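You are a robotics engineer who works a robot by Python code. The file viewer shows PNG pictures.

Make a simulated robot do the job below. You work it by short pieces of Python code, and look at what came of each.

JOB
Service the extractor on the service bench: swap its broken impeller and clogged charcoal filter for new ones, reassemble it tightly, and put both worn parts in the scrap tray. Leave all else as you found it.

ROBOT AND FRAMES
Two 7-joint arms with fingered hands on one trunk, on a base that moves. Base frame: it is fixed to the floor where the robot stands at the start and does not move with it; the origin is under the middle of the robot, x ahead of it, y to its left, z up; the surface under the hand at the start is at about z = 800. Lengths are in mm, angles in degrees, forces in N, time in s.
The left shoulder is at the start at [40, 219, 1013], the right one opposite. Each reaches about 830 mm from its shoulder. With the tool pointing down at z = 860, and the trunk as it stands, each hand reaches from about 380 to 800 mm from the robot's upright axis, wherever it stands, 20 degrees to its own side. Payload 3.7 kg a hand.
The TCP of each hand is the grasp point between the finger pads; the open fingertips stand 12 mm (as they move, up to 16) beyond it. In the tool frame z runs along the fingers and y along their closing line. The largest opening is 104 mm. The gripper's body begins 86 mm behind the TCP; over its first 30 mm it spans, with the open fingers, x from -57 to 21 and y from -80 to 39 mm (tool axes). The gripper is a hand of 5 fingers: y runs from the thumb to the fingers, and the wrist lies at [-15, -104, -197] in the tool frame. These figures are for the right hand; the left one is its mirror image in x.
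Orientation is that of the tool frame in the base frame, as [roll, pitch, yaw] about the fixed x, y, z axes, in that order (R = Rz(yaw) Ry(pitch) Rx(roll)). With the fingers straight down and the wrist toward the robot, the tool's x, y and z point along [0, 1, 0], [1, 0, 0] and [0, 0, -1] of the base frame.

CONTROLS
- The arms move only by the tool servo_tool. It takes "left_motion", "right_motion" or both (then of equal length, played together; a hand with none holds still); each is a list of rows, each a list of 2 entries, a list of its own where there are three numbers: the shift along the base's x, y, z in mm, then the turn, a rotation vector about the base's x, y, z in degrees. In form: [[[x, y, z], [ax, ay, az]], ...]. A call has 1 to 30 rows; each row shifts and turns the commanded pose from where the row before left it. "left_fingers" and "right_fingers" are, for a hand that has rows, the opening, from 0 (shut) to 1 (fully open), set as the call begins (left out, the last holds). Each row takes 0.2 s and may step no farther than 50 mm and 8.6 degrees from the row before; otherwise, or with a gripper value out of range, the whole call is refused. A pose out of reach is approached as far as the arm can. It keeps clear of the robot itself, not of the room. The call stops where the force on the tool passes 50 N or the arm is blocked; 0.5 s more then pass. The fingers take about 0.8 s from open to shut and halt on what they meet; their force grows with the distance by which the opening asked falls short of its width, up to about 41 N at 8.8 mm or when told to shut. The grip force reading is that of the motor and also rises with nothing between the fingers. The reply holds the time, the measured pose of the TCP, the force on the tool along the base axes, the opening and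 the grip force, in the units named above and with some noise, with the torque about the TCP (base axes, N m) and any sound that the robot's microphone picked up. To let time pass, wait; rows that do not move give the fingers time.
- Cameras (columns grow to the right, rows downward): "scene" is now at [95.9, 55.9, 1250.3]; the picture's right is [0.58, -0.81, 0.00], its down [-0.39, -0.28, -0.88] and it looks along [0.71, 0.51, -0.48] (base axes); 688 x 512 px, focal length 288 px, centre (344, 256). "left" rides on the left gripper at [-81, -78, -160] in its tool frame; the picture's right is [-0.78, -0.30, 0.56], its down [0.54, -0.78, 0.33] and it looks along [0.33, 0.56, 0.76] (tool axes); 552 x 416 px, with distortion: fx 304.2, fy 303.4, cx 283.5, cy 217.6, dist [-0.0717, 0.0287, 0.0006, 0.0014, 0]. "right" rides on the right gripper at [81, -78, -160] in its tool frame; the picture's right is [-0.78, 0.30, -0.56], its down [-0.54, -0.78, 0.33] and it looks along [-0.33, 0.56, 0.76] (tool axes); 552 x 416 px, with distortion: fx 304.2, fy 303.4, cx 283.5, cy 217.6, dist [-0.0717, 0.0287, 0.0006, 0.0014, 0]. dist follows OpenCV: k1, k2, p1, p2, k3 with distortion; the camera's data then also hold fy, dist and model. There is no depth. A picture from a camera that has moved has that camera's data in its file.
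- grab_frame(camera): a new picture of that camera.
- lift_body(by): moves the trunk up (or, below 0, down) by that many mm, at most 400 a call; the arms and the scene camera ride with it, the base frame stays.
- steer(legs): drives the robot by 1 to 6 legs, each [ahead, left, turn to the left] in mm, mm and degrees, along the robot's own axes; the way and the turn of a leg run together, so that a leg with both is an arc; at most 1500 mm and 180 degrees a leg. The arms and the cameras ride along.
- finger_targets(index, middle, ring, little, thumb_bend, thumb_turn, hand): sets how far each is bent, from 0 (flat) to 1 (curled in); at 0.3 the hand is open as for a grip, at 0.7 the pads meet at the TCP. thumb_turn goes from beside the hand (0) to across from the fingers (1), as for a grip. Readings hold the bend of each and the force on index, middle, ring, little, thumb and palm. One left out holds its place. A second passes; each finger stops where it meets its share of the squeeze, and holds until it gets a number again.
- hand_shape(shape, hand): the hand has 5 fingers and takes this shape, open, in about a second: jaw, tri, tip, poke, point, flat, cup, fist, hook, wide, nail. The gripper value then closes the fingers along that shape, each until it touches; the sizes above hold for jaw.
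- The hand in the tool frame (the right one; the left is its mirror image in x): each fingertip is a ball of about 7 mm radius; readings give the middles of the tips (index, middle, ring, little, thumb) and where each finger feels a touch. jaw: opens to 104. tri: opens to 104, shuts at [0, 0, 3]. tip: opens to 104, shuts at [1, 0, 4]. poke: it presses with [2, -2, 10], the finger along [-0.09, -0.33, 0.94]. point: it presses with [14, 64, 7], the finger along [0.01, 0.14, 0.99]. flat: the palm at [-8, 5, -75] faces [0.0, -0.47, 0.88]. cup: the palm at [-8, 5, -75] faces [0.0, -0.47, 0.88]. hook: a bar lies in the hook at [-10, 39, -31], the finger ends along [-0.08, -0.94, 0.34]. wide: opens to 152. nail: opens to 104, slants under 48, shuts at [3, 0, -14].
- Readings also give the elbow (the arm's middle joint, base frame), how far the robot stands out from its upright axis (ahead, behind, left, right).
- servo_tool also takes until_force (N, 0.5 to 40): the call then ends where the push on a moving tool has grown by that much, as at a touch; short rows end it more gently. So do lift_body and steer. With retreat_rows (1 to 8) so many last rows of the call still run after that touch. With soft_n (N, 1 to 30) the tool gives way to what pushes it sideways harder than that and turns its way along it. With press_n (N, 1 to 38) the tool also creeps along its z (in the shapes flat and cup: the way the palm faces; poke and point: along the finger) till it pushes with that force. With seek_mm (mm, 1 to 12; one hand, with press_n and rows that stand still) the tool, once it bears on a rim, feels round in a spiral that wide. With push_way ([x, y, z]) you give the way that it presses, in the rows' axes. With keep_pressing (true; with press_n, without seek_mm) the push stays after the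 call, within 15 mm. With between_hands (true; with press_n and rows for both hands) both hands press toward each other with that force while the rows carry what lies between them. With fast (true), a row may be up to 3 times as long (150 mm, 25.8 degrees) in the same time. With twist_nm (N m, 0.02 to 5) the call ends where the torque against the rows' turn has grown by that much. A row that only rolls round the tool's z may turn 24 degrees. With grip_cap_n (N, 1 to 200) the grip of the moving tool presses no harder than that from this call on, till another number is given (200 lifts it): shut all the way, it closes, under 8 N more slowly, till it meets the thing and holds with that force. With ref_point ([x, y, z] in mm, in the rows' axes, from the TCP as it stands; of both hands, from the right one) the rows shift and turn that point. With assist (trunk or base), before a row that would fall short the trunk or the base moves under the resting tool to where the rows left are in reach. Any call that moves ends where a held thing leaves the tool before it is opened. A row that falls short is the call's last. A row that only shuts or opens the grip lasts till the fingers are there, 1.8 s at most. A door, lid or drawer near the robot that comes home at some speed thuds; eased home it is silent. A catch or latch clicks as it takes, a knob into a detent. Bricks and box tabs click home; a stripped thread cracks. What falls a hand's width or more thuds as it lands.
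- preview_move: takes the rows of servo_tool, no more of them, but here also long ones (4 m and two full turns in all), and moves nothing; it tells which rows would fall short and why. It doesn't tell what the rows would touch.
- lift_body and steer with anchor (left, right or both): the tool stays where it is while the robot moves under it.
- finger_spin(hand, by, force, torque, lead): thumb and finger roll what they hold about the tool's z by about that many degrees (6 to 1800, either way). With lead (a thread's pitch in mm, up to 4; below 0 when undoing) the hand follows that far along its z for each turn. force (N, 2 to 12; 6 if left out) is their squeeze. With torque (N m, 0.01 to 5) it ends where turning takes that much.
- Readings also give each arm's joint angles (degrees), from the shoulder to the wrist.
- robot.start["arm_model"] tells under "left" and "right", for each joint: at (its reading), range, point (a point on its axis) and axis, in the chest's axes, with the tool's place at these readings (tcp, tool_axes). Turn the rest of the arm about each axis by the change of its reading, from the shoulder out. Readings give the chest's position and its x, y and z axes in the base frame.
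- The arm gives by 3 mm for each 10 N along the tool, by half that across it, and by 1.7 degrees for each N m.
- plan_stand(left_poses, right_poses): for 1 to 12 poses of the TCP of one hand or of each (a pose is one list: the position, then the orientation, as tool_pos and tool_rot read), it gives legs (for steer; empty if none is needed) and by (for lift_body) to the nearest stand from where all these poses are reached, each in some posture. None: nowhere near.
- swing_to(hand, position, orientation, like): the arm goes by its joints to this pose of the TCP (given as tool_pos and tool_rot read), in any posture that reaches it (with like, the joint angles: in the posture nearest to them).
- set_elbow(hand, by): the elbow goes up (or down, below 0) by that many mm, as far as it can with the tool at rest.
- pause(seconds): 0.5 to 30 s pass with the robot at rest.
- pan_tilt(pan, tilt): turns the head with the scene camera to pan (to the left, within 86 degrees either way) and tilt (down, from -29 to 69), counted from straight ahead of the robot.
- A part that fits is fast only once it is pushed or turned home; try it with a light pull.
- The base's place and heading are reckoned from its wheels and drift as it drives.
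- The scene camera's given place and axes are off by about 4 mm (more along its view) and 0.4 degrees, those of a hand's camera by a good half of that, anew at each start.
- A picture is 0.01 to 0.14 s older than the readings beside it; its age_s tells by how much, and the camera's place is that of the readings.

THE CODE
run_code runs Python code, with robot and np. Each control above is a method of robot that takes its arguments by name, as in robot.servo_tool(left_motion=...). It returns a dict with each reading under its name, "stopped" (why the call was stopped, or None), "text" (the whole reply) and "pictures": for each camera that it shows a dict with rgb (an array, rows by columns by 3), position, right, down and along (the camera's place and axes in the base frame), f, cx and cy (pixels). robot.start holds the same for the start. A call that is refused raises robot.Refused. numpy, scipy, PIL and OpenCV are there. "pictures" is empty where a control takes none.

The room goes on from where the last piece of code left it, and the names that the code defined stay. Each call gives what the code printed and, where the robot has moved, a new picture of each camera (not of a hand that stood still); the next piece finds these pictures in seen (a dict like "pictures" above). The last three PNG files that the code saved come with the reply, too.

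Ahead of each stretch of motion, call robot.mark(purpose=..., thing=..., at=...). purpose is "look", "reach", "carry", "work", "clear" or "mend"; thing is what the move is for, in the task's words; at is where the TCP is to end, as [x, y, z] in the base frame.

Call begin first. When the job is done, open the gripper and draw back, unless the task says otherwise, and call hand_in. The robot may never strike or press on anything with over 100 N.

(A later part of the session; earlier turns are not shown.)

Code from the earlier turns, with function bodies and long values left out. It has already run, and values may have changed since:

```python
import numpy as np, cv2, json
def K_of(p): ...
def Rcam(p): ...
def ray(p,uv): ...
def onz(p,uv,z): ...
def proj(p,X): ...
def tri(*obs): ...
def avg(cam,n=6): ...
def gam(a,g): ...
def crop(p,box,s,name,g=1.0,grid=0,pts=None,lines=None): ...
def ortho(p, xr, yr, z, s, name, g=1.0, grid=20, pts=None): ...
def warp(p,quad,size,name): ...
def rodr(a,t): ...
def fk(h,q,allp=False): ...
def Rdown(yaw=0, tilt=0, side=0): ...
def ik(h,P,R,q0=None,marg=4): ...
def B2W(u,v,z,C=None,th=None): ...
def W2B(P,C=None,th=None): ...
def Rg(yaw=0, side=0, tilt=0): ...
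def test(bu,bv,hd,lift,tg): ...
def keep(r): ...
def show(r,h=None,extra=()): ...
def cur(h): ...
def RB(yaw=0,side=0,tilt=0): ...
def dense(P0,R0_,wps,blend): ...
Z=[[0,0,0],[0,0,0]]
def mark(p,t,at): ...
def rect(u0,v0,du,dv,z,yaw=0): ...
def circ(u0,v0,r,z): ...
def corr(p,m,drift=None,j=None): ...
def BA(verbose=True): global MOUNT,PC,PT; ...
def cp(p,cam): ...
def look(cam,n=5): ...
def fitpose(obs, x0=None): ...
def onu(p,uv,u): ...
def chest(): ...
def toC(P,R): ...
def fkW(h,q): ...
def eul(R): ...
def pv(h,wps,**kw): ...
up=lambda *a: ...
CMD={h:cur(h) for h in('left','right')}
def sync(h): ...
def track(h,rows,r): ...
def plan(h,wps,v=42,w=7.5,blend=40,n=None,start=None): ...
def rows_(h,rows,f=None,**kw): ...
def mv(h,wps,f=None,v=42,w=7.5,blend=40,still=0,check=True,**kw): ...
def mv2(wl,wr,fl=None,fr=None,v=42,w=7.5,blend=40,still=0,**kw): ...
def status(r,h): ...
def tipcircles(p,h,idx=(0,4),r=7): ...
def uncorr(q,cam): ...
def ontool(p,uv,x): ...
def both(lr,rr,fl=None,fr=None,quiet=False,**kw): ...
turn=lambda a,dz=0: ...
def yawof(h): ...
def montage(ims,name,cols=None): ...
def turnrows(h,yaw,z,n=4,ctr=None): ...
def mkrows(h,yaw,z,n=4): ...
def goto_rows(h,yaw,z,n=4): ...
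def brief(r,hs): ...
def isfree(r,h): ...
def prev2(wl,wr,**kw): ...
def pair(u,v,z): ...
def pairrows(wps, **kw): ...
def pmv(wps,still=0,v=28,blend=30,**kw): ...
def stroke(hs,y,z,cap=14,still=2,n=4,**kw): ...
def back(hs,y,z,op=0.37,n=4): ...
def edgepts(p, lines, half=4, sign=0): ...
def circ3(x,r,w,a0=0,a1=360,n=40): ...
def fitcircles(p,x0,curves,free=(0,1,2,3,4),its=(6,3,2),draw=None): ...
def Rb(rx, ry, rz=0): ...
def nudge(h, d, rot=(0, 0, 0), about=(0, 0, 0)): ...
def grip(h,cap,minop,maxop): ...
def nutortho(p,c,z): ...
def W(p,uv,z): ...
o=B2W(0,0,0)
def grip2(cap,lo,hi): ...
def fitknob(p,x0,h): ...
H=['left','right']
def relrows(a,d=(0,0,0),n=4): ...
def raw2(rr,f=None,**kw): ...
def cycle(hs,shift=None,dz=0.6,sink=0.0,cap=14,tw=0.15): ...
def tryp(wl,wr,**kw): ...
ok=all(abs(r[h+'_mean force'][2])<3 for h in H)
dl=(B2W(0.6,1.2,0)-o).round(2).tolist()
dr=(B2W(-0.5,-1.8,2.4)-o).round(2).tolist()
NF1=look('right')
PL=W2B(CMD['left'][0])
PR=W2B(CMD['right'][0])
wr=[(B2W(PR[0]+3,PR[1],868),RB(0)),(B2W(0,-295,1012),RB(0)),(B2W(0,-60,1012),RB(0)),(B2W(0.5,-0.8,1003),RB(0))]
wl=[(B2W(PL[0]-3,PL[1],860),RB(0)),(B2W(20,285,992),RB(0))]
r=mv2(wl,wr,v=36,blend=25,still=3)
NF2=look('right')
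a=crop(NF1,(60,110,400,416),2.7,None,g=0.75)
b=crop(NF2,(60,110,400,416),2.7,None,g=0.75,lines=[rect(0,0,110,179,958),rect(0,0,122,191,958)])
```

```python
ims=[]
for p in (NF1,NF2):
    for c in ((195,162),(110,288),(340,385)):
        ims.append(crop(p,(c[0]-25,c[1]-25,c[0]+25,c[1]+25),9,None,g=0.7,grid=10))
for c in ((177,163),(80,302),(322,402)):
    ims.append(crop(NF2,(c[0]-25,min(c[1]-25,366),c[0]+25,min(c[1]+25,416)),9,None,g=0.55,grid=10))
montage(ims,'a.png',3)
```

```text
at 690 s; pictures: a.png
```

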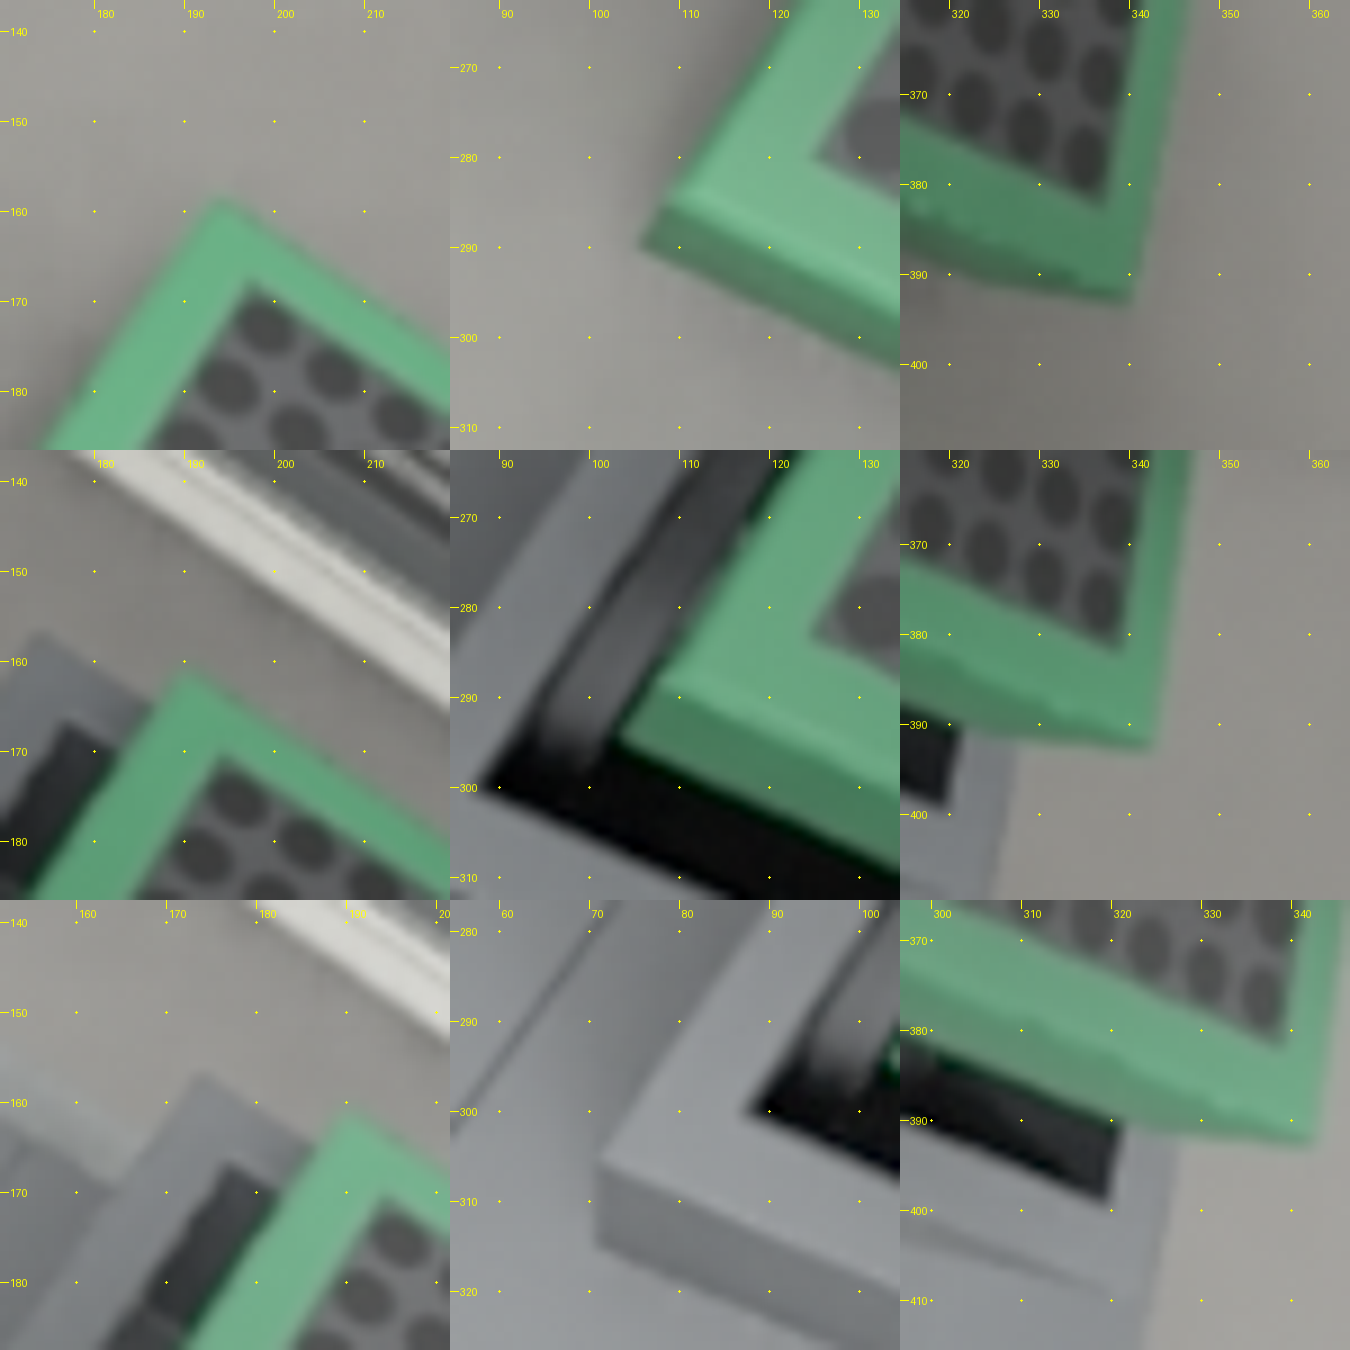

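```python
c1=[(197.5,167.7),(124.8,280.0),(337.2,382.8),(194,158),(108.5,284.5),(340,393.3)]
c2=[(194.3,170.2),(124.3,283.3),(339.3,382.3),(190.3,160.3),(107.5,288.5),(342.4,393)]
for zt in (819.5,821):
    M=np.array([W(NF1,c,zt) for c in c1]); print(M.round(1).tolist())
    ctr=(M[0]+M[2])/2; print('ctr',ctr,(M[3]+M[5])/2, 'yaw',np.degrees(np.arctan2(-(M[1]-M[2])[0],(M[1]-M[2])[1])), 'size',np.linalg.norm(M[3]-M[4]),np.linalg.norm(M[4]-M[5]))
    ya=np.arctan2(-(M[1]-M[2])[0],(M[1]-M[2])[1]); Rr=np.array([[np.cos(ya),np.sin(ya)],[-np.sin(ya),np.cos(ya)]])
    FM=[(*(Rr@(m-ctr)),0) for m in M]
    hp=W(NF1,(247,243.3),zt+16.5); FM.append((*(Rr@(hp-ctr)),16.5)); print(np.round(FM[-1],1))
    x=fitpose([(NF2,m,np.array(c)) for m,c in zip(FM,c2+[(246.7,244)])],x0=[0,0,988,0,0,0])
B=np.array([W(NF2,c,958) for c in [(176.8,166.7),(87.3,300.3),(319.5,399.5)]]); print(B.round(1),(B[0]+B[2])/2,np.degrees(np.arctan2(-(B[1]-B[2])[0],(B[1]-B[2])[1])))
print(W2B(cur('right')[0]))
```

```text
[[-15.5, -258.0], [-100.7, -257.7], [-101.1, -412.6], [-10.5, -252.6], [-106.3, -252.1], [-106.6, -416.9]]
ctr [ -58.29 -335.26] [ -58.57 -334.71] yaw -0.12013434458407321 size 95.76823164249005 164.71626212149476
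[ 5.1 29.3 16.5]
pose [ -1.1   0.4 988.4   0.7   2.8   1. ] rms 0.13
[[-16.6, -257.9], [-101.0, -257.7], [-101.4, -411.2], [-11.6, -252.6], [-106.5, -252.1], [-106.9, -415.4]]
ctr [ -58.97 -334.54] [ -59.24 -334.01] yaw -0.12013434458406842 size 94.94838935992819 163.30617702337105
[ 5.  29.1 16.5]
pose [ -1.7   1.1 989.9   0.7   2.8   1. ] rms 0.13
[[ 53.6  89.7]
 [-55.5  88.3]
 [-53.4 -90.3]] [ 0.14 -0.32] 0.6952862711733474
[   0.76   -0.31 1002.2 ]
at 690 s; pictures: none, as the robot has not moved
```

```python
mark('carry','new charcoal filter',B2W(1,-1,923))
P1,R1=nudge('right',(1.4,-1.0,-31),rot=(-0.7,-2.8,-0.3),about=(-2,1,-13))
print(W2B(P1))
r=mv('right',[(P1,R1)],v=14,still=0)
P1,R1=CMD['right']
r=mv('right',[(P1+[0,0,-50],R1)],v=5,until_force=3,check=False)
NF3=look('right')
crop(NF3,(30,110,400,416),3.5,'a.png',g=0.6)
```

```text
[  1.31  -1.55 971.93]
t 691.6 right uvz [1.7, 0.0, 971.3] rot [-0.5, -2.5, -0.1] F [-0.4, -0.2, -2.8] Fm None M [-0.01, -0.01, 0.0] open 7.1 grip 16.0 ff [8.3, 6.6, 0.1, 0.1, 15.6, 0.0] touch [[8.2, 3.9, 4.2], [-7.8, 4.5, 3.8], None, None, [0.0, -7.7, 2.6]] STOP: None
t 694.8 right uvz [1.2, -0.5, 922.8] rot [-0.4, -2.4, -0.1] F [0.3, 0.0, -3.1] Fm None M [-0.01, 0.01, 0.01] open 7.1 grip 15.6 ff [8.2, 6.5, 0.0, 0.1, 15.7, 0.0] touch [[7.9, 3.8, 3.8], [-7.9, 5.6, 4.2], None, None, [0.5, -8.9, 3.2]] STOP: stopped in row 12 (right hand): the force on the tool changed by as much as was asked; the commanded pose now lies on the row's line, as far along as the tool got
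at 695 s; pictures: scene, right, a.png
```

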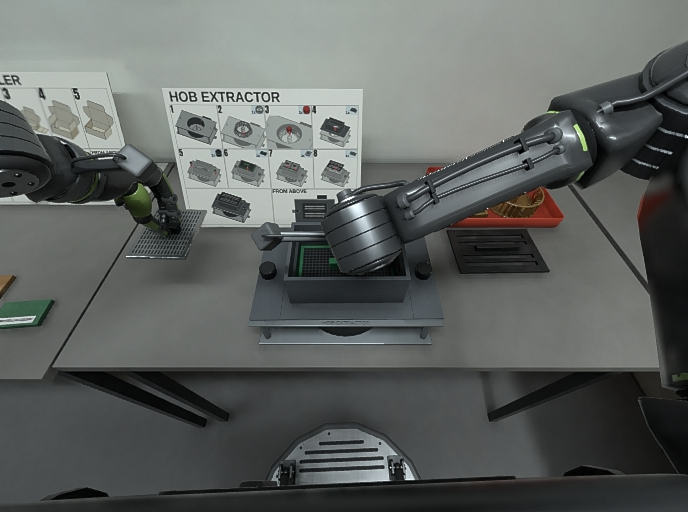

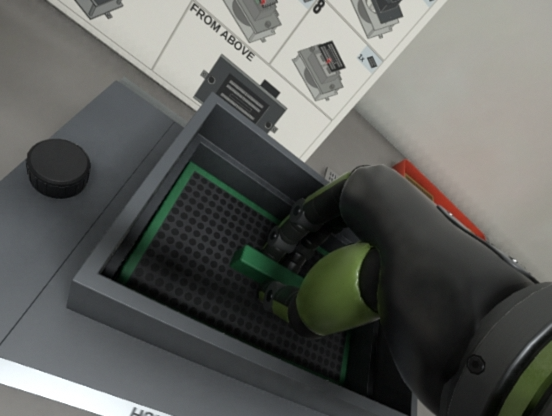

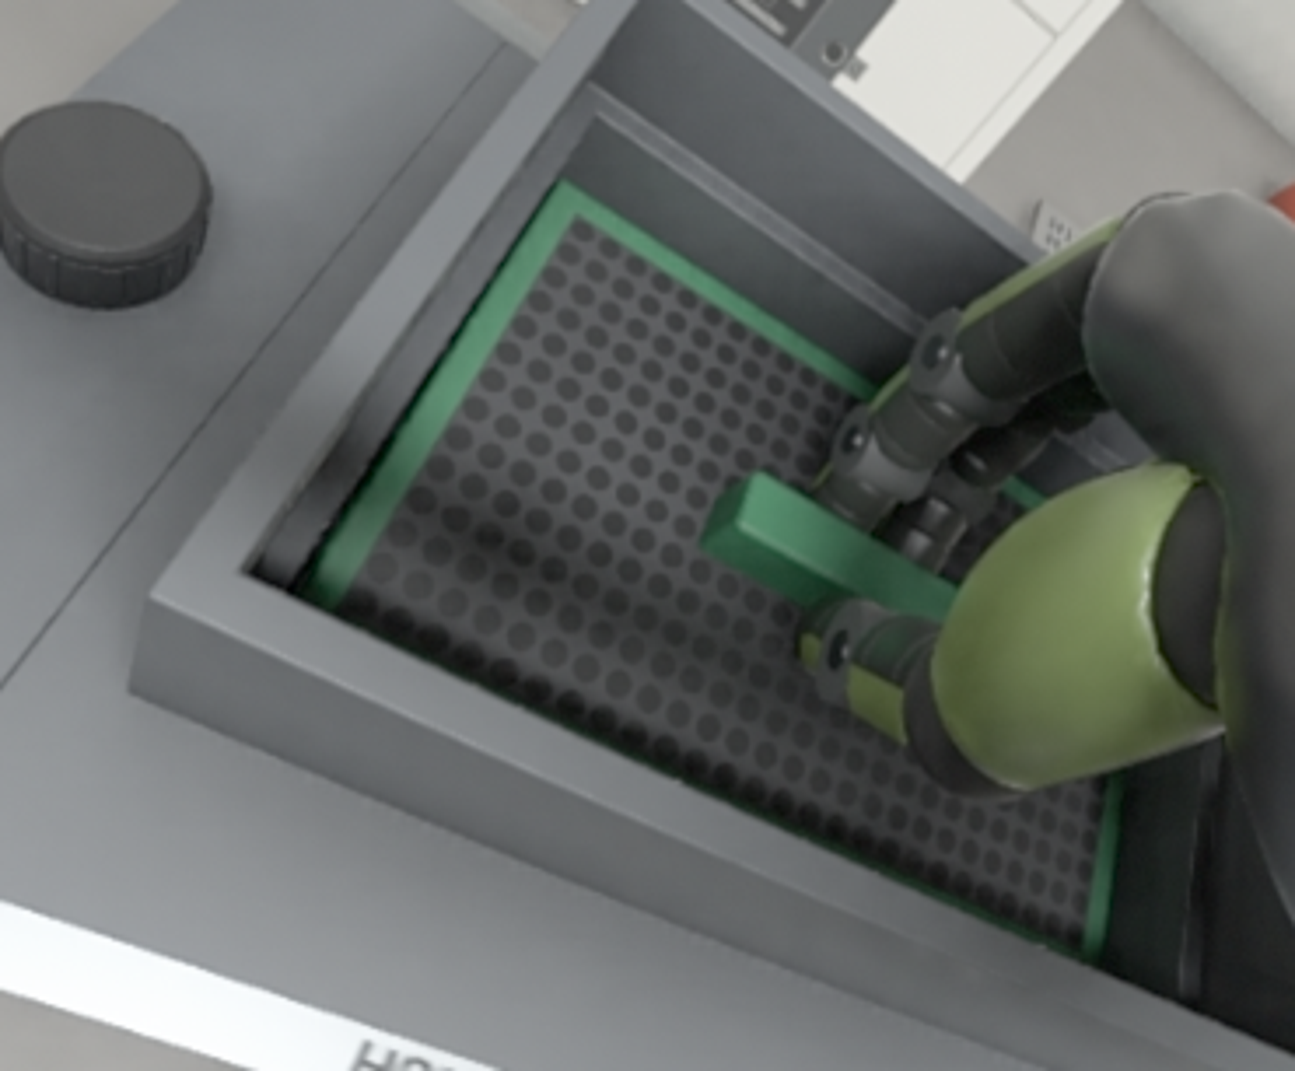

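```python
mark('work','new charcoal filter',B2W(1,-1,920))
r=rows_('right',up(-1.5,-1.5,-1.5,-1.5)+[Z],until_force=9)
print(r['right_fingertips'])
NF4=look('right')
print(W(NF4,(190.5,162),909.7))
```

```text
t 696.1 right uvz [1.0, -0.4, 922.8] rot [-0.4, -2.4, -0.1] F [1.4, -0.3, -2.2] Fm None M [-0.01, 0.0, 0.01] open 6.4 grip 16.0 ff [7.4, 6.9, 0.0, 0.1, 14.5, 0.0] touch [[9.0, 4.0, 4.4], [-8.8, 4.8, 3.9], None, None, [-0.4, -8.7, 3.5]] STOP: stopped in row 4 (right hand): the force on the tool changed by as much as was asked; the commanded pose now lies on the row's line, as far along as the tool got
[[9.7, 9.4, 3.9], [-7.6, 8.6, 3.9], [-25.4, -4.6, -64.6], [-35.9, -4.7, -70.7], [-0.2, -12.3, 1.7]]
[46.39 82.32]
at 696 s; pictures: scene
```

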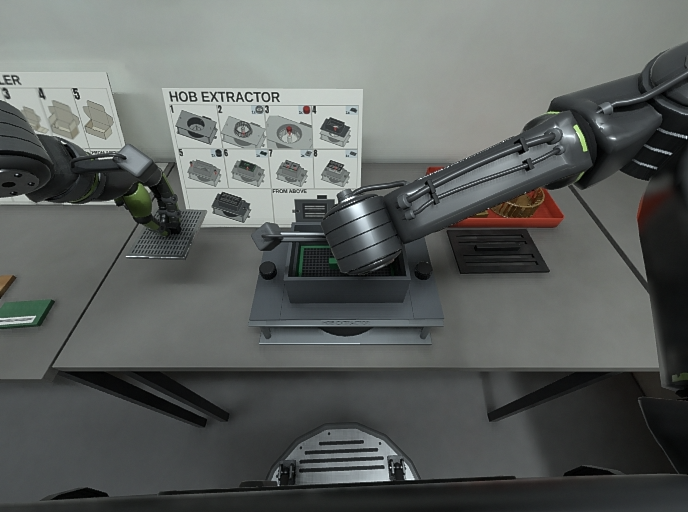

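```python
r=rows_('right',[Z]*5,press_n=15)
print(r['right_fingertips'])
NF5=look('right')
a=crop(NF4,(150,120,270,290),6,None,g=0.6,grid=10); b=crop(NF5,(150,120,270,290),6,None,g=0.6,grid=10)
montage([a,b],'a.png',2)
```

```text
t 697.4 right uvz [1.0, -0.4, 922.4] rot [-0.2, -2.5, -0.0] F [-1.4, -2.7, 12.6] Fm [-0.9, -2.07, 11.26] M [0.03, 0.22, 0.01] open 6.4 grip 15.9 ff [7.8, 8.3, 0.1, 0.1, 27.5, 0.1] touch [[9.9, 4.3, 4.0], [-8.7, 4.8, 3.5], None, None, [2.0, -10.6, 5.7]] STOP: None
[[9.7, 9.4, 3.9], [-7.6, 8.6, 3.9], [-25.4, -4.6, -64.6], [-35.9, -4.7, -70.7], [-0.2, -12.3, 1.7]]
at 697 s; pictures: scene, a.png
```

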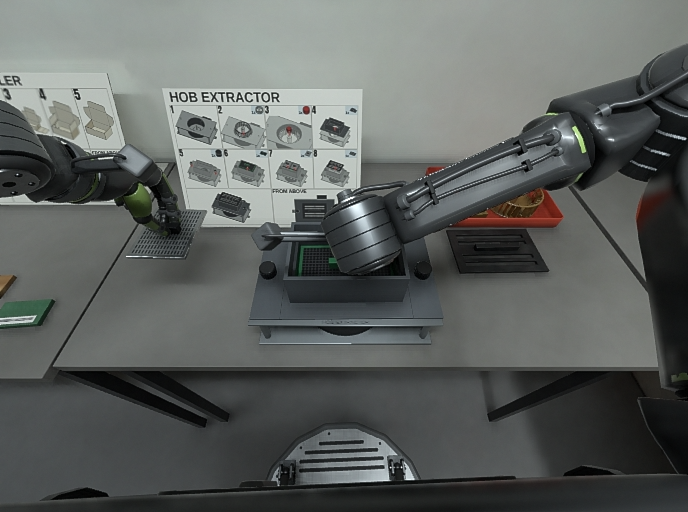

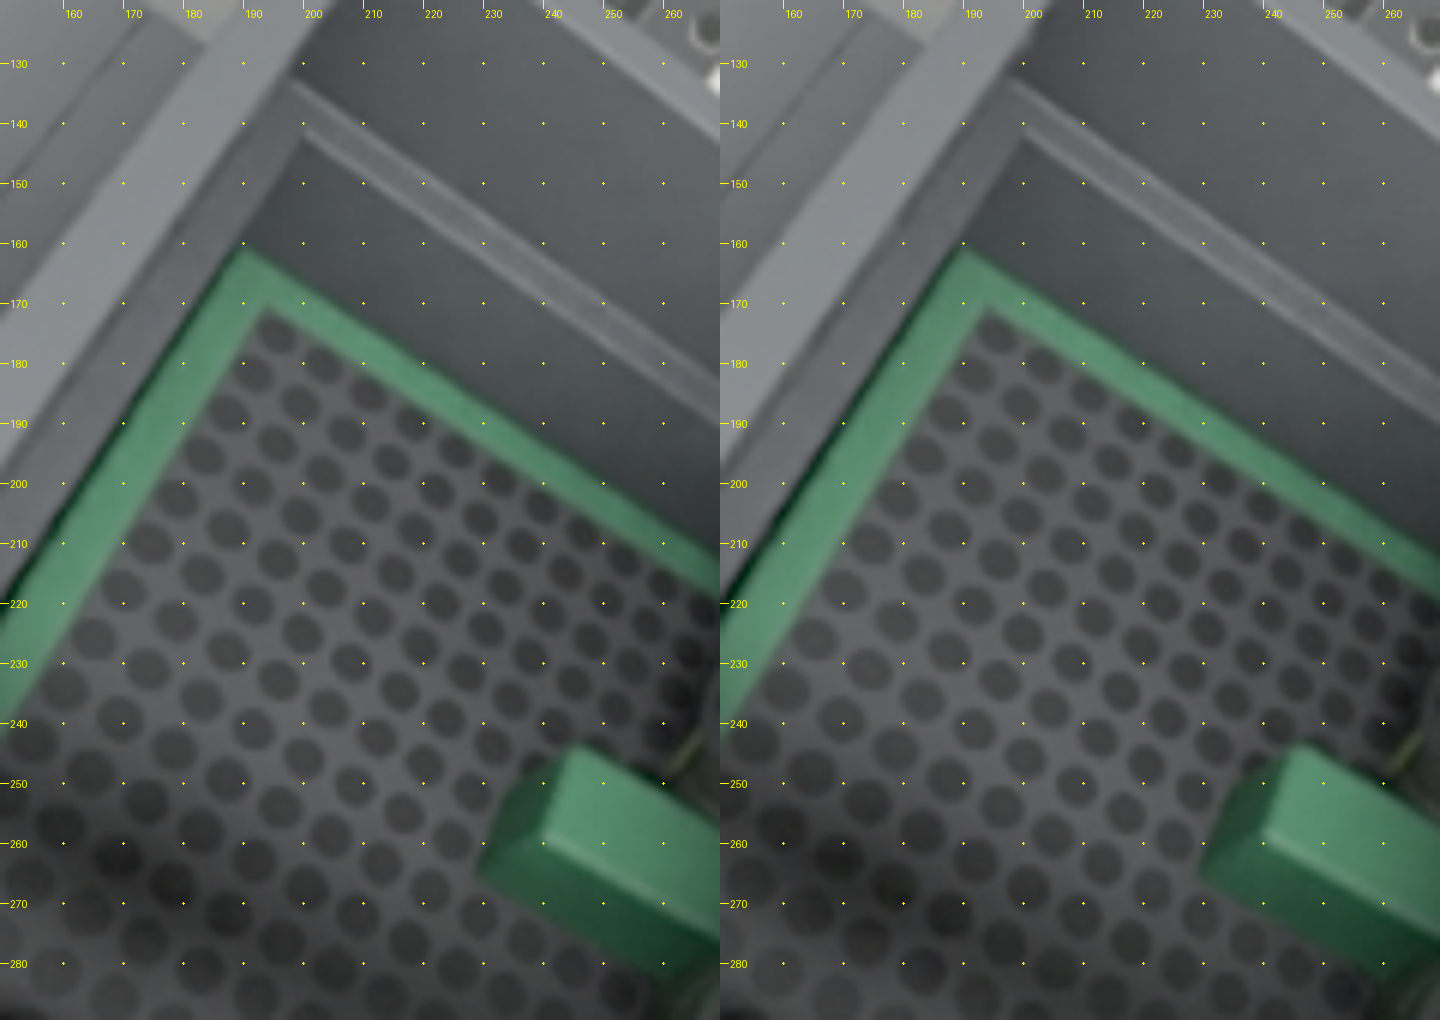

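```python
mark('clear','new charcoal filter',B2W(1,0,995))
r=rows_('right',[[[0,0,2.5],[0,0,0]],Z,Z],f=0.22)
assert r['right_opening']>15
r=rows_('right',up(12,25,30)); sync('right')
mark('carry','grease filters',B2W(-1,44.4,986))
PR=W2B(CMD['right'][0]); PL=W2B(CMD['left'][0]); print(PR,PL)
wr=[(B2W(60,-70,1000),RB(0)),(B2W(215,-134.6,985),RB(0)),(B2W(219.3,-134.6,858),RB(0))]
wl=[(B2W(0,90,992),RB(0)),(B2W(-1,44.4,986),RB(0))]
r=mv2(wl,wr,fr=0.26,v=38,blend=40,still=3)
RG0=look('right'); LG3=look('left'); S20=look('scene')
a=crop(RG0,(150,150,400,416),3.2,None,g=0.75,lines=[rect(219.8,-134.6,106,88,807),rect(219.8,-134.6,12,40,819)])
b=crop(LG3,(210,130,552,416),3,None,g=0.65,lines=[rect(0,0,110,179,958),rect(0,0,122,191,958)])
montage([a,b],'a.png',2)
```

```text
t 698.4 right uvz [1.8, -0.4, 923.0] rot [-0.1, -2.3, -0.1] F [-1.3, -0.1, 9.3] Fm [-0.34, -0.9, 7.81] M [-0.05, 0.26, 0.02] open 25.1 grip 0.0 ff [0.0, 0.0, 0.0, 0.0, 0.4, 0.1] touch None STOP: None
t 699.1 right uvz [0.8, 1.2, 925.0] rot [-0.1, -2.1, -0.0] F [0.0, -0.7, 1.3] Fm None M [-0.04, 0.04, -0.01] open 23.0 grip 0.0 ff [0.0, 0.2, 0.1, 0.0, 1.7, 0.0] touch [None, None, None, None, [2.3, -22.2, 11.4]] STOP: stopped in row 1 (left hand): the held thing left the tool; the commanded pose is now the measured one
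[  0.77   1.19 925.  ] [ 20.28 285.35 992.02]
t 703.2 left uvz [-0.9, 44.2, 988.3] rot [0.3, 0.0, -0.0] F [-0.5, -0.5, -1.0] Fm [-0.14, -0.02, -0.14] M [-0.01, 0.03, 0.01] open 0.0 grip 15.8 ff [0.1, 0.0, 0.0, 0.1, 0.0, 0.0] touch None STOP: None
t 703.2 right uvz [220.6, -134.8, 856.4] rot [-0.1, -0.0, -0.0] F [-0.6, -0.2, 1.4] Fm [-0.03, -0.11, -0.12] M [0.01, 0.01, 0.0] open 26.7 grip 0.0 ff [0.0, 0.0, 0.0, 0.0, 0.1, 0.0] touch None STOP: None
at 703 s; pictures: scene, right, left
```

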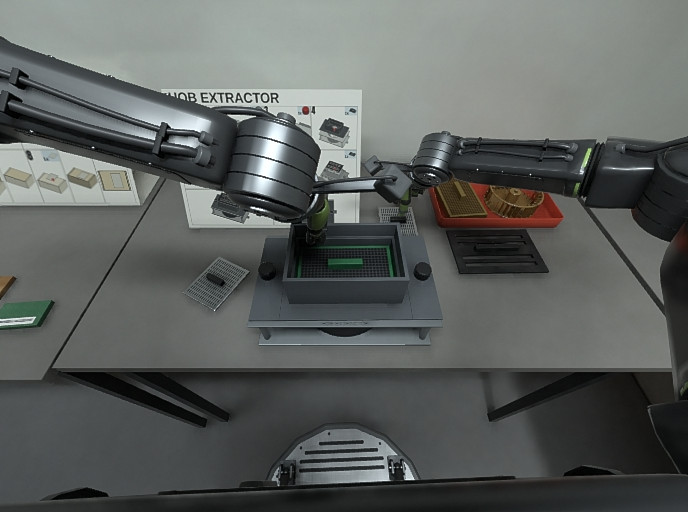

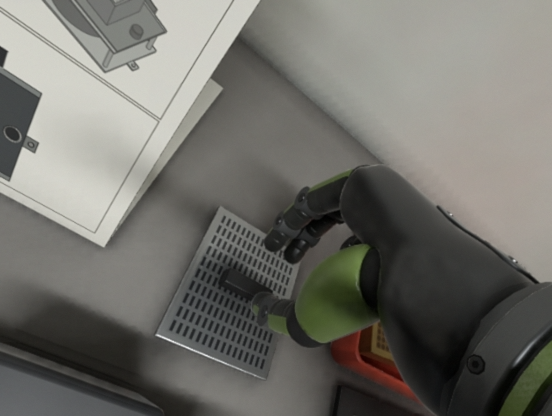

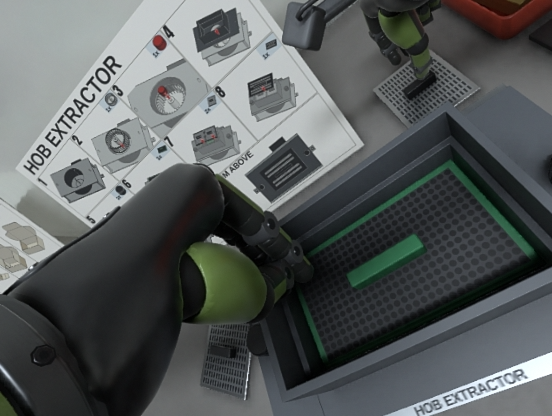

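```python
a=crop(S20,(170,240,270,325),9,None,g=0.8,grid=10)
b=crop(LG3,(180,305,280,416),7,None,g=0.7,grid=10)
montage([a,b],'a.png',2)
c=crop(LG3,(240,90,552,416),3.2,None,g=0.6,lines=[rect(0,0,110,179,958),rect(0,0,122,191,958),rect(0,0,95,164,909.7),rect(0,0,12,60,926)])
c.save('b.png')
crop(RG0,(140,190,340,400),4.5,'c.png',g=0.75,grid=20,lines=[rect(219.8,-134.6,106,88,807),rect(219.8,-134.6,12,40,819)])
print(r['text'])
```

```text
t: 703.2
left_tool_pos: [486.0, 444.0, 988.3]
left_tool_rot: [180.0, -0.3, 94.1]
left_contact_force: [-0.5, -0.5, -1.0]
left_mean force: [-0.14, -0.02, -0.14]
left_moment: [-0.01, 0.03, 0.01]
left_opening: 0.0
left_finger_force: 15.8
left_shape: tri
left_bend: [0.72, 0.74, 1.0, 1.0, 0.74, 1.0]
left_finger forces: [0.1, 0.0, 0.0, 0.1, 0.0, 0.0]
left_fingertips: [[-7.5, 0.3, 3.1], [9.2, -2.5, -1.5], [24.8, -5.1, -66.0], [36.6, -5.6, -70.1], [-0.1, 6.5, -1.8]]
left_joint angles: [120.2, 23.6, -106.4, 125.7, 73.1, -77.4, 102.9]
left_elbow: [355.0, 729.5, 1273.1]
right_tool_pos: [719.9, 281.5, 856.4]
right_tool_rot: [180.0, 0.1, 94.1]
right_contact_force: [-0.6, -0.2, 1.4]
right_mean force: [-0.03, -0.11, -0.12]
right_moment: [0.01, 0.01, 0.0]
right_opening: 26.7
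right_finger_force: 0.0
right_shape: tri
right_bend: [0.6, 0.59, 0.95, 0.96, 0.59, 1.0]
right_finger forces: [0.0, 0.0, 0.0, 0.0, 0.1, 0.0]
right_fingertips: [[8.3, 20.1, 4.3], [-8.6, 20.8, 3.7], [-24.7, -7.3, -56.6], [-36.2, -8.1, -62.5], [0.2, -21.8, 3.0]]
right_joint angles: [94.3, 32.5, -109.9, 85.1, 58.7, -54.5, 70.1]
right_elbow: [447.4, 34.3, 1138.9]
left joints allow a turn about the tool's z of: [240.0, -120.0]
right joints allow a turn about the tool's z of: [100.0, -100.0]
trunk travel left (down, up): [-361.0, 110.0]
robot x, y, heading: [89.0, 371.7, 6.0]
stands out: [674.0, 366.0, 394.0, 450.0]
chest position: [91.6, 371.6, 1124.5]
chest axes: [[0.9942, 0.1077, -0.0024], [-0.1077, 0.9942, 0.0004], [0.0025, -0.0001, 1.0]]
head pan, tilt: [-2.0, 51.9]
at 703 s; pictures: a.png, b.png, c.png
```

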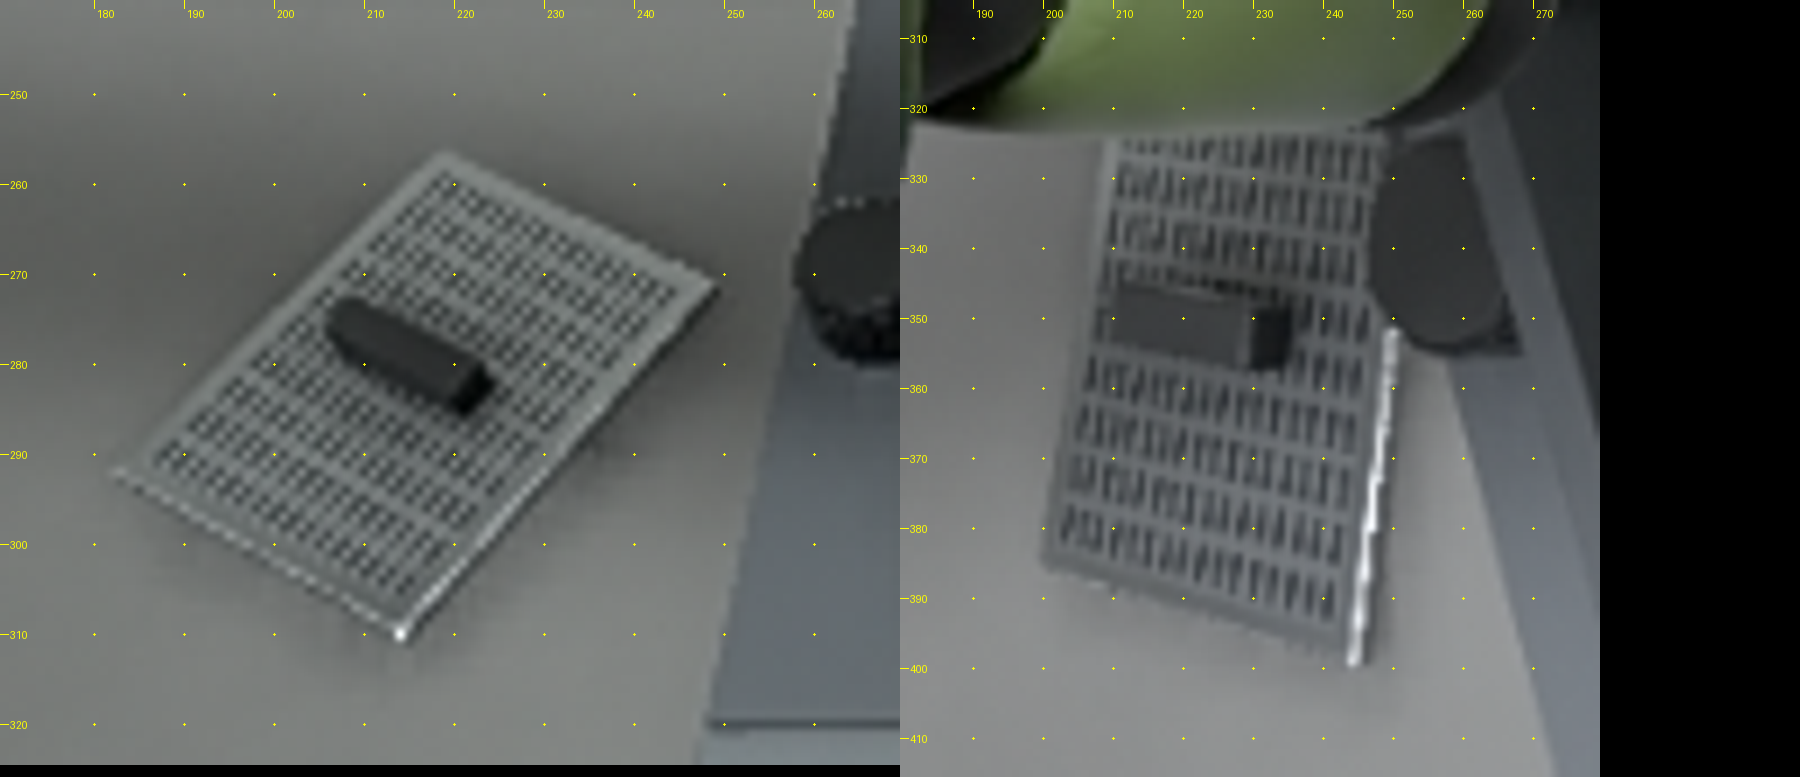

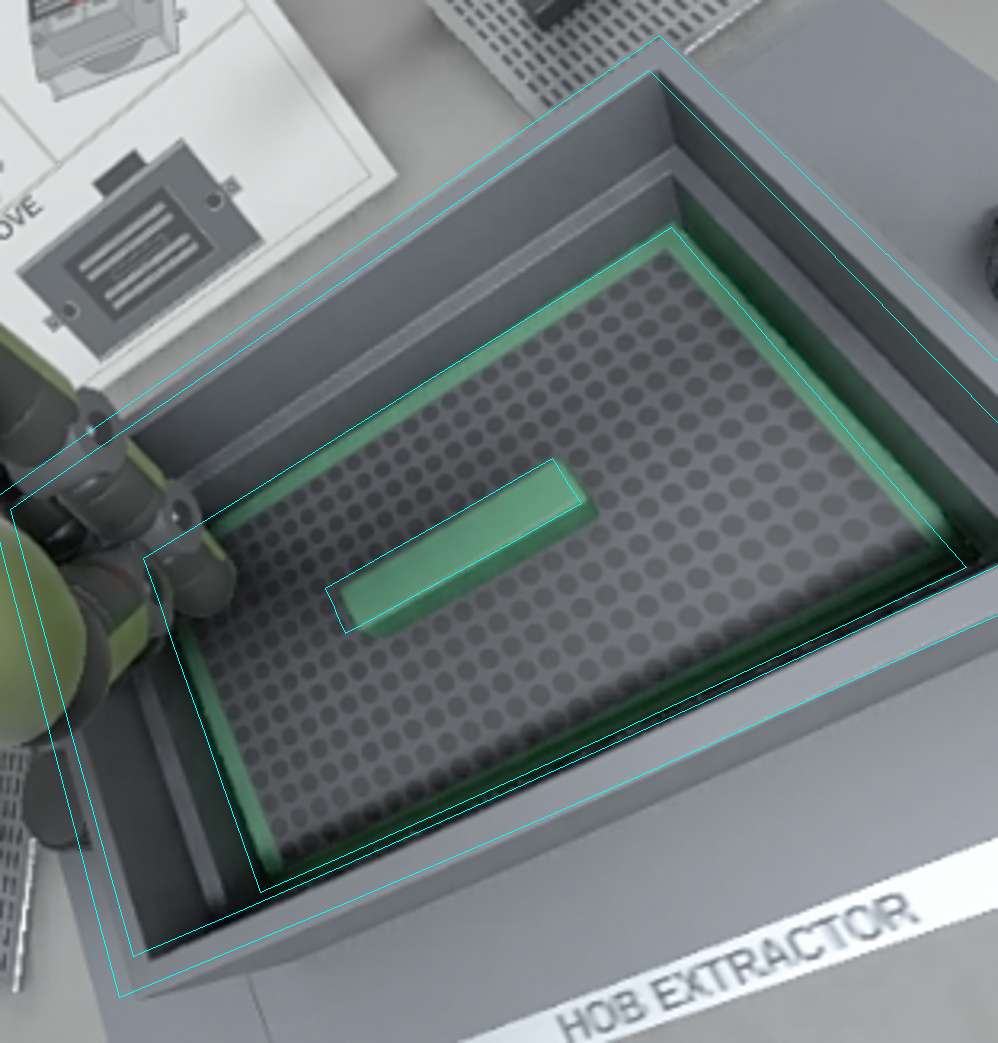

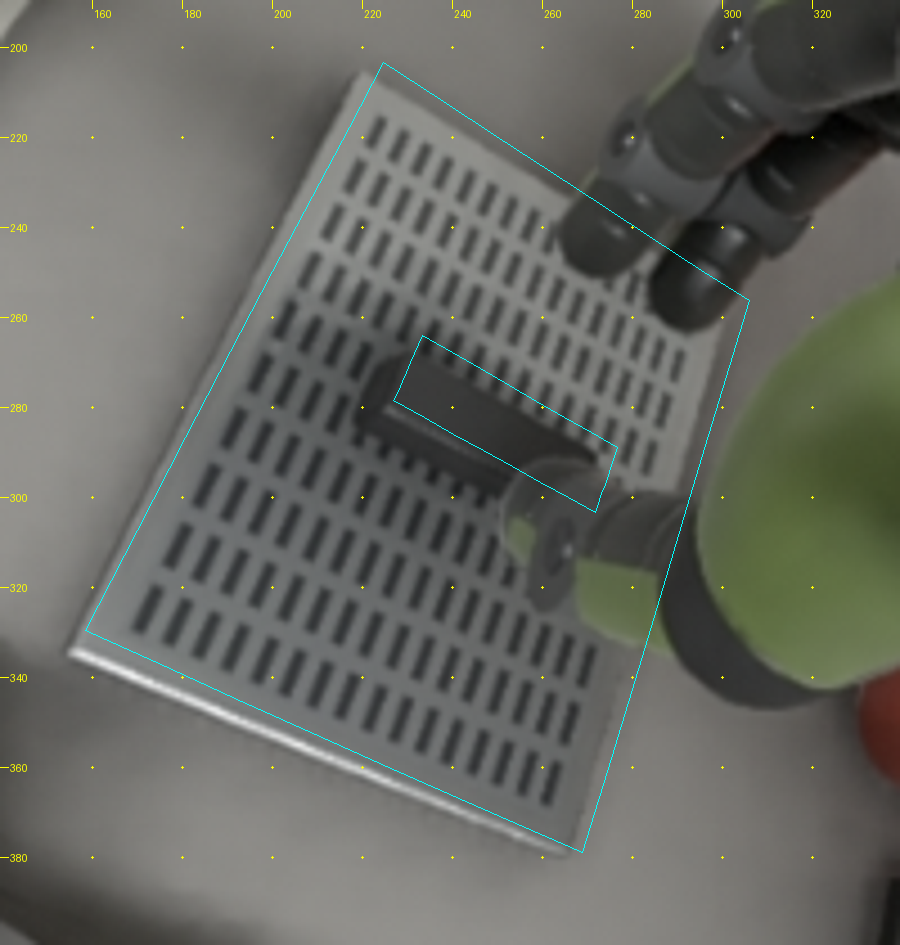

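```python
C=np.array([W(S20,c,806) for c in [(218.7,256),(249.5,271.3),(214,310.3),(181.5,292)]]); print(C.round(1),C.mean(0))
e=(C[0]+C[1]-C[2]-C[3]); yL=np.degrees(np.arctan2(e[1],e[0])); e2=C[0]+C[3]-C[1]-C[2]; yL2=np.degrees(np.arctan2(-e2[0],e2[1])); print(yL,yL2,np.linalg.norm(e)/2,np.linalg.norm(e2)/2)
D=np.array([W(RG0,c,806) for c in [(219.8,205),(155,333.5),(265.5,379)]]); cR=(D[0]+D[2])/2; print(D.round(1),cR,np.degrees(np.arctan2((D[0]-D[1])[1],(D[0]-D[1])[0])))
cL=C.mean(0); yL=(yL+yL2)/2
sync('left')
mark('mend','grease filters',B2W(cL[0],cL[1],850))
wl=[(B2W(10,200,990),RB(yL*0.6)),(B2W(cL[0],cL[1],930),RB(yL)),(B2W(cL[0],cL[1],850),RB(yL))]
wr=[(B2W(cR[0],cR[1],825),RB(0))]
print(tryp(wl,wr))
```

```text
[[103.6 285.1]
 [ 61.5 206.7]
 [-32.6 257.7]
 [  9.1 336.5]] [ 35.39 271.46]
-28.51308425624708 -28.05571300386974 107.27041913942021 89.04986008098443
[[ 269.5  -87.8]
 [ 164.   -90. ]
 [ 166.  -176.4]] [ 217.73 -132.09] 1.1652829575976078
['every row is in reach']
at 703 s; pictures: scene
```

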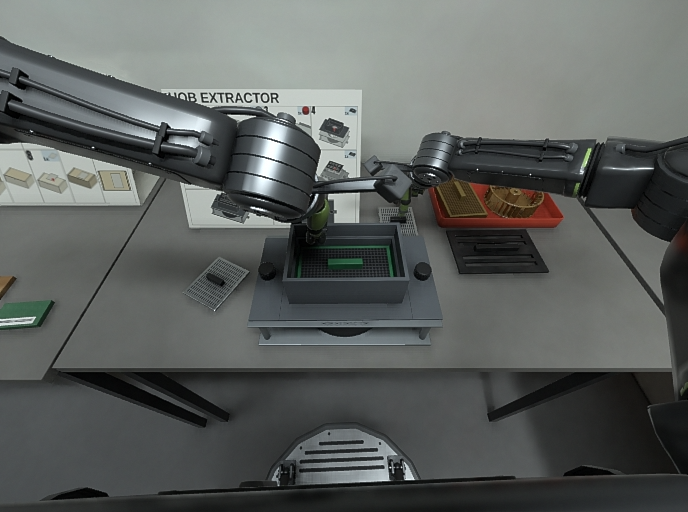

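```python
wr=[(B2W(218.3,-132.8,825),RB(1))]
r=mv2(wl,wr,fl=0.27,fr=0.26,v=38,blend=35,still=1)
assert not r['stopped']
mark('reach','grease filters',B2W(218.3,-132.8,818))
r=mv('right',[(B2W(218.3,-132.8,814),RB(1))],v=2.5,until_force=1.5,check=False)
LG4=look('left'); RG1=look('right')
a=crop(RG1,(150,160,350,416),3.6,None,g=0.75,lines=[rect(218.3,-132.8,106,88,806,1),rect(218.3,-132.8,12,40,818,1)])
b=crop(LG4,(220,160,450,416),3.6,None,g=0.75,lines=[rect(cL[0],cL[1],106,88,806,yL),rect(cL[0],cL[1],12,40,818,yL)])
montage([a,b],'a.png',2)
```

```text
t 706.3 left uvz [36.6, 271.6, 849.4] rot [-0.4, -0.0, -27.8] F [-0.2, -0.2, 0.7] Fm None M [-0.01, -0.04, 0.0] open 29.2 grip 0.0 ff [0.0, 0.1, 0.0, 0.1, 0.1, 0.0] touch None STOP: None
t 706.3 right uvz [218.9, -131.6, 823.7] rot [-0.3, -0.1, 1.2] F [0.1, -0.4, -1.0] Fm None M [0.02, 0.01, -0.01] open 26.7 grip 0.0 ff [0.1, 0.0, 0.0, 0.1, 0.0, 0.0] touch None STOP: None
t 707.7 right uvz [217.5, -134.5, 819.6] rot [-0.3, -0.0, 1.2] F [-0.1, -0.6, 0.6] Fm None M [0.02, 0.01, 0.0] open 26.7 grip 0.1 ff [0.1, 0.1, 0.1, 0.0, 0.3, 0.1] touch None STOP: stopped in row 4 (right hand): the force on the tool changed by as much as was asked; the commanded pose now lies on the row's line, as far along as the tool got
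at 708 s; pictures: scene, right, left, a.png
```

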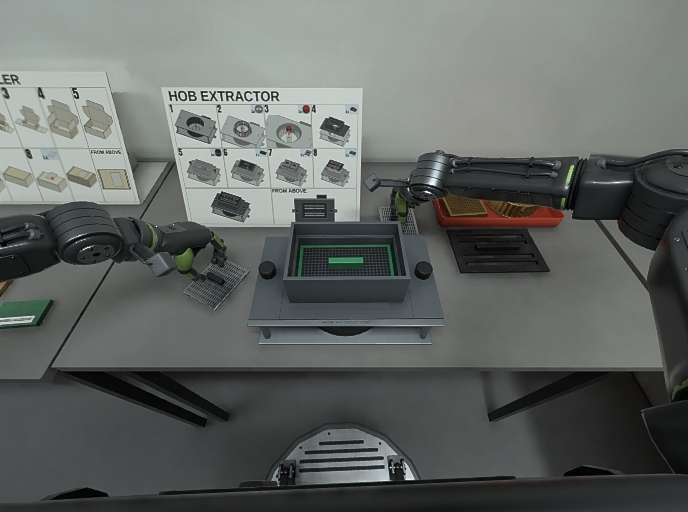

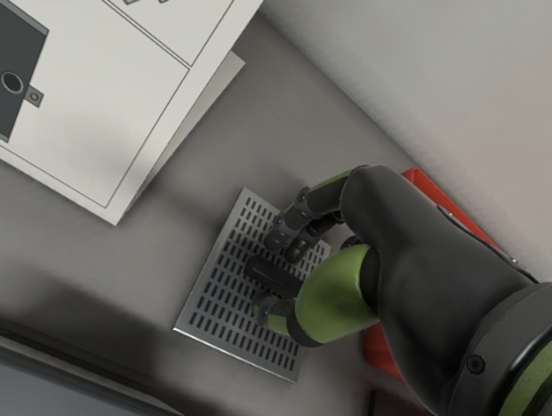

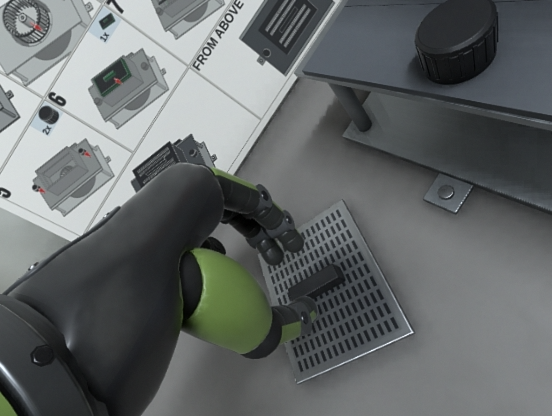

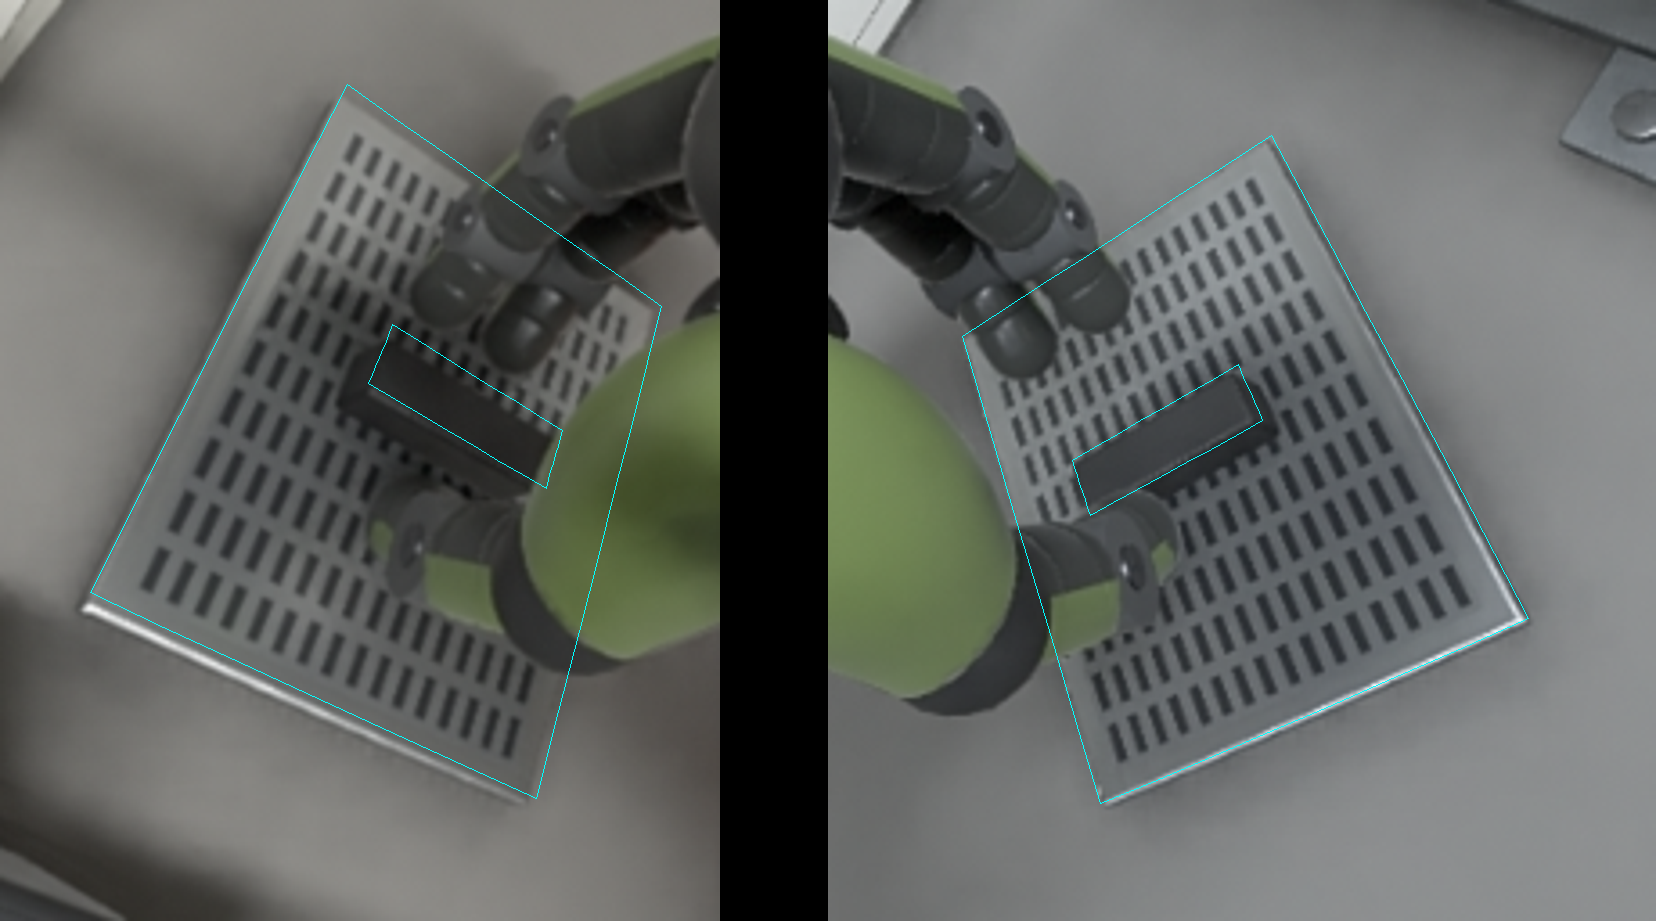

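```python
r=rows_('right',[Z,Z],f=0,grip_cap_n=12,press_n=3)
if r['right_finger_force']<6: r=rows_('right',[Z,Z],press_n=3)
print(r['right_fingertips'])
assert 2<r['right_opening']<11 and r['right_finger_force']>6
RG2=look('right',3)
sync('right'); PR=W2B(CMD['right'][0])
mark('carry','grease filters',B2W(-1,-45,986))
r=mv('right',[(B2W(PR[0],PR[1],850),None),(B2W(PR[0]-8,PR[1]+3,992),RB(0.5)),(B2W(60,-70,995),RB(0.5)),(B2W(-1,-45.3,986),RB(0.5))],v=42,blend=30,still=2)
RG3=look('right',3)
a=crop(RG2,(130,150,350,416),3.6,None,g=0.75,grid=20)
b=crop(RG3,(130,150,350,416),3.6,None,g=0.75,grid=20)
montage([a,b],'a.png',2)
```

```text
t 709.0 right uvz [217.7, -134.2, 819.3] rot [-0.3, -0.0, 1.2] F [0.1, 0.0, 2.9] Fm [0.61, -0.12, 3.7] M [-0.02, 0.07, -0.04] open 7.1 grip 11.7 ff [8.0, 5.3, 0.0, 0.1, 13.7, 0.0] touch [[9.4, 5.6, 5.5], [-9.1, 4.3, 4.0], None, None, [0.8, -9.5, 5.4]] STOP: None
[[9.1, 9.0, 4.1], [-8.8, 8.5, 4.1], [-24.9, -6.3, -58.7], [-36.1, -7.8, -64.1], [-0.5, -12.5, 2.8]]
t 711.7 right uvz [-0.4, -43.0, 985.5] rot [0.3, -0.2, 0.5] F [-0.9, -0.5, 0.6] Fm [-0.05, 0.18, -0.57] M [0.04, 0.01, 0.01] open 6.0 grip 11.7 ff [5.5, 6.2, 0.0, 0.0, 12.3, 0.1] touch [[8.9, 4.3, 3.5], [-8.0, 3.6, 3.8], None, None, [0.7, -8.8, 3.4]] STOP: None
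at 712 s; pictures: scene, right, a.png
```

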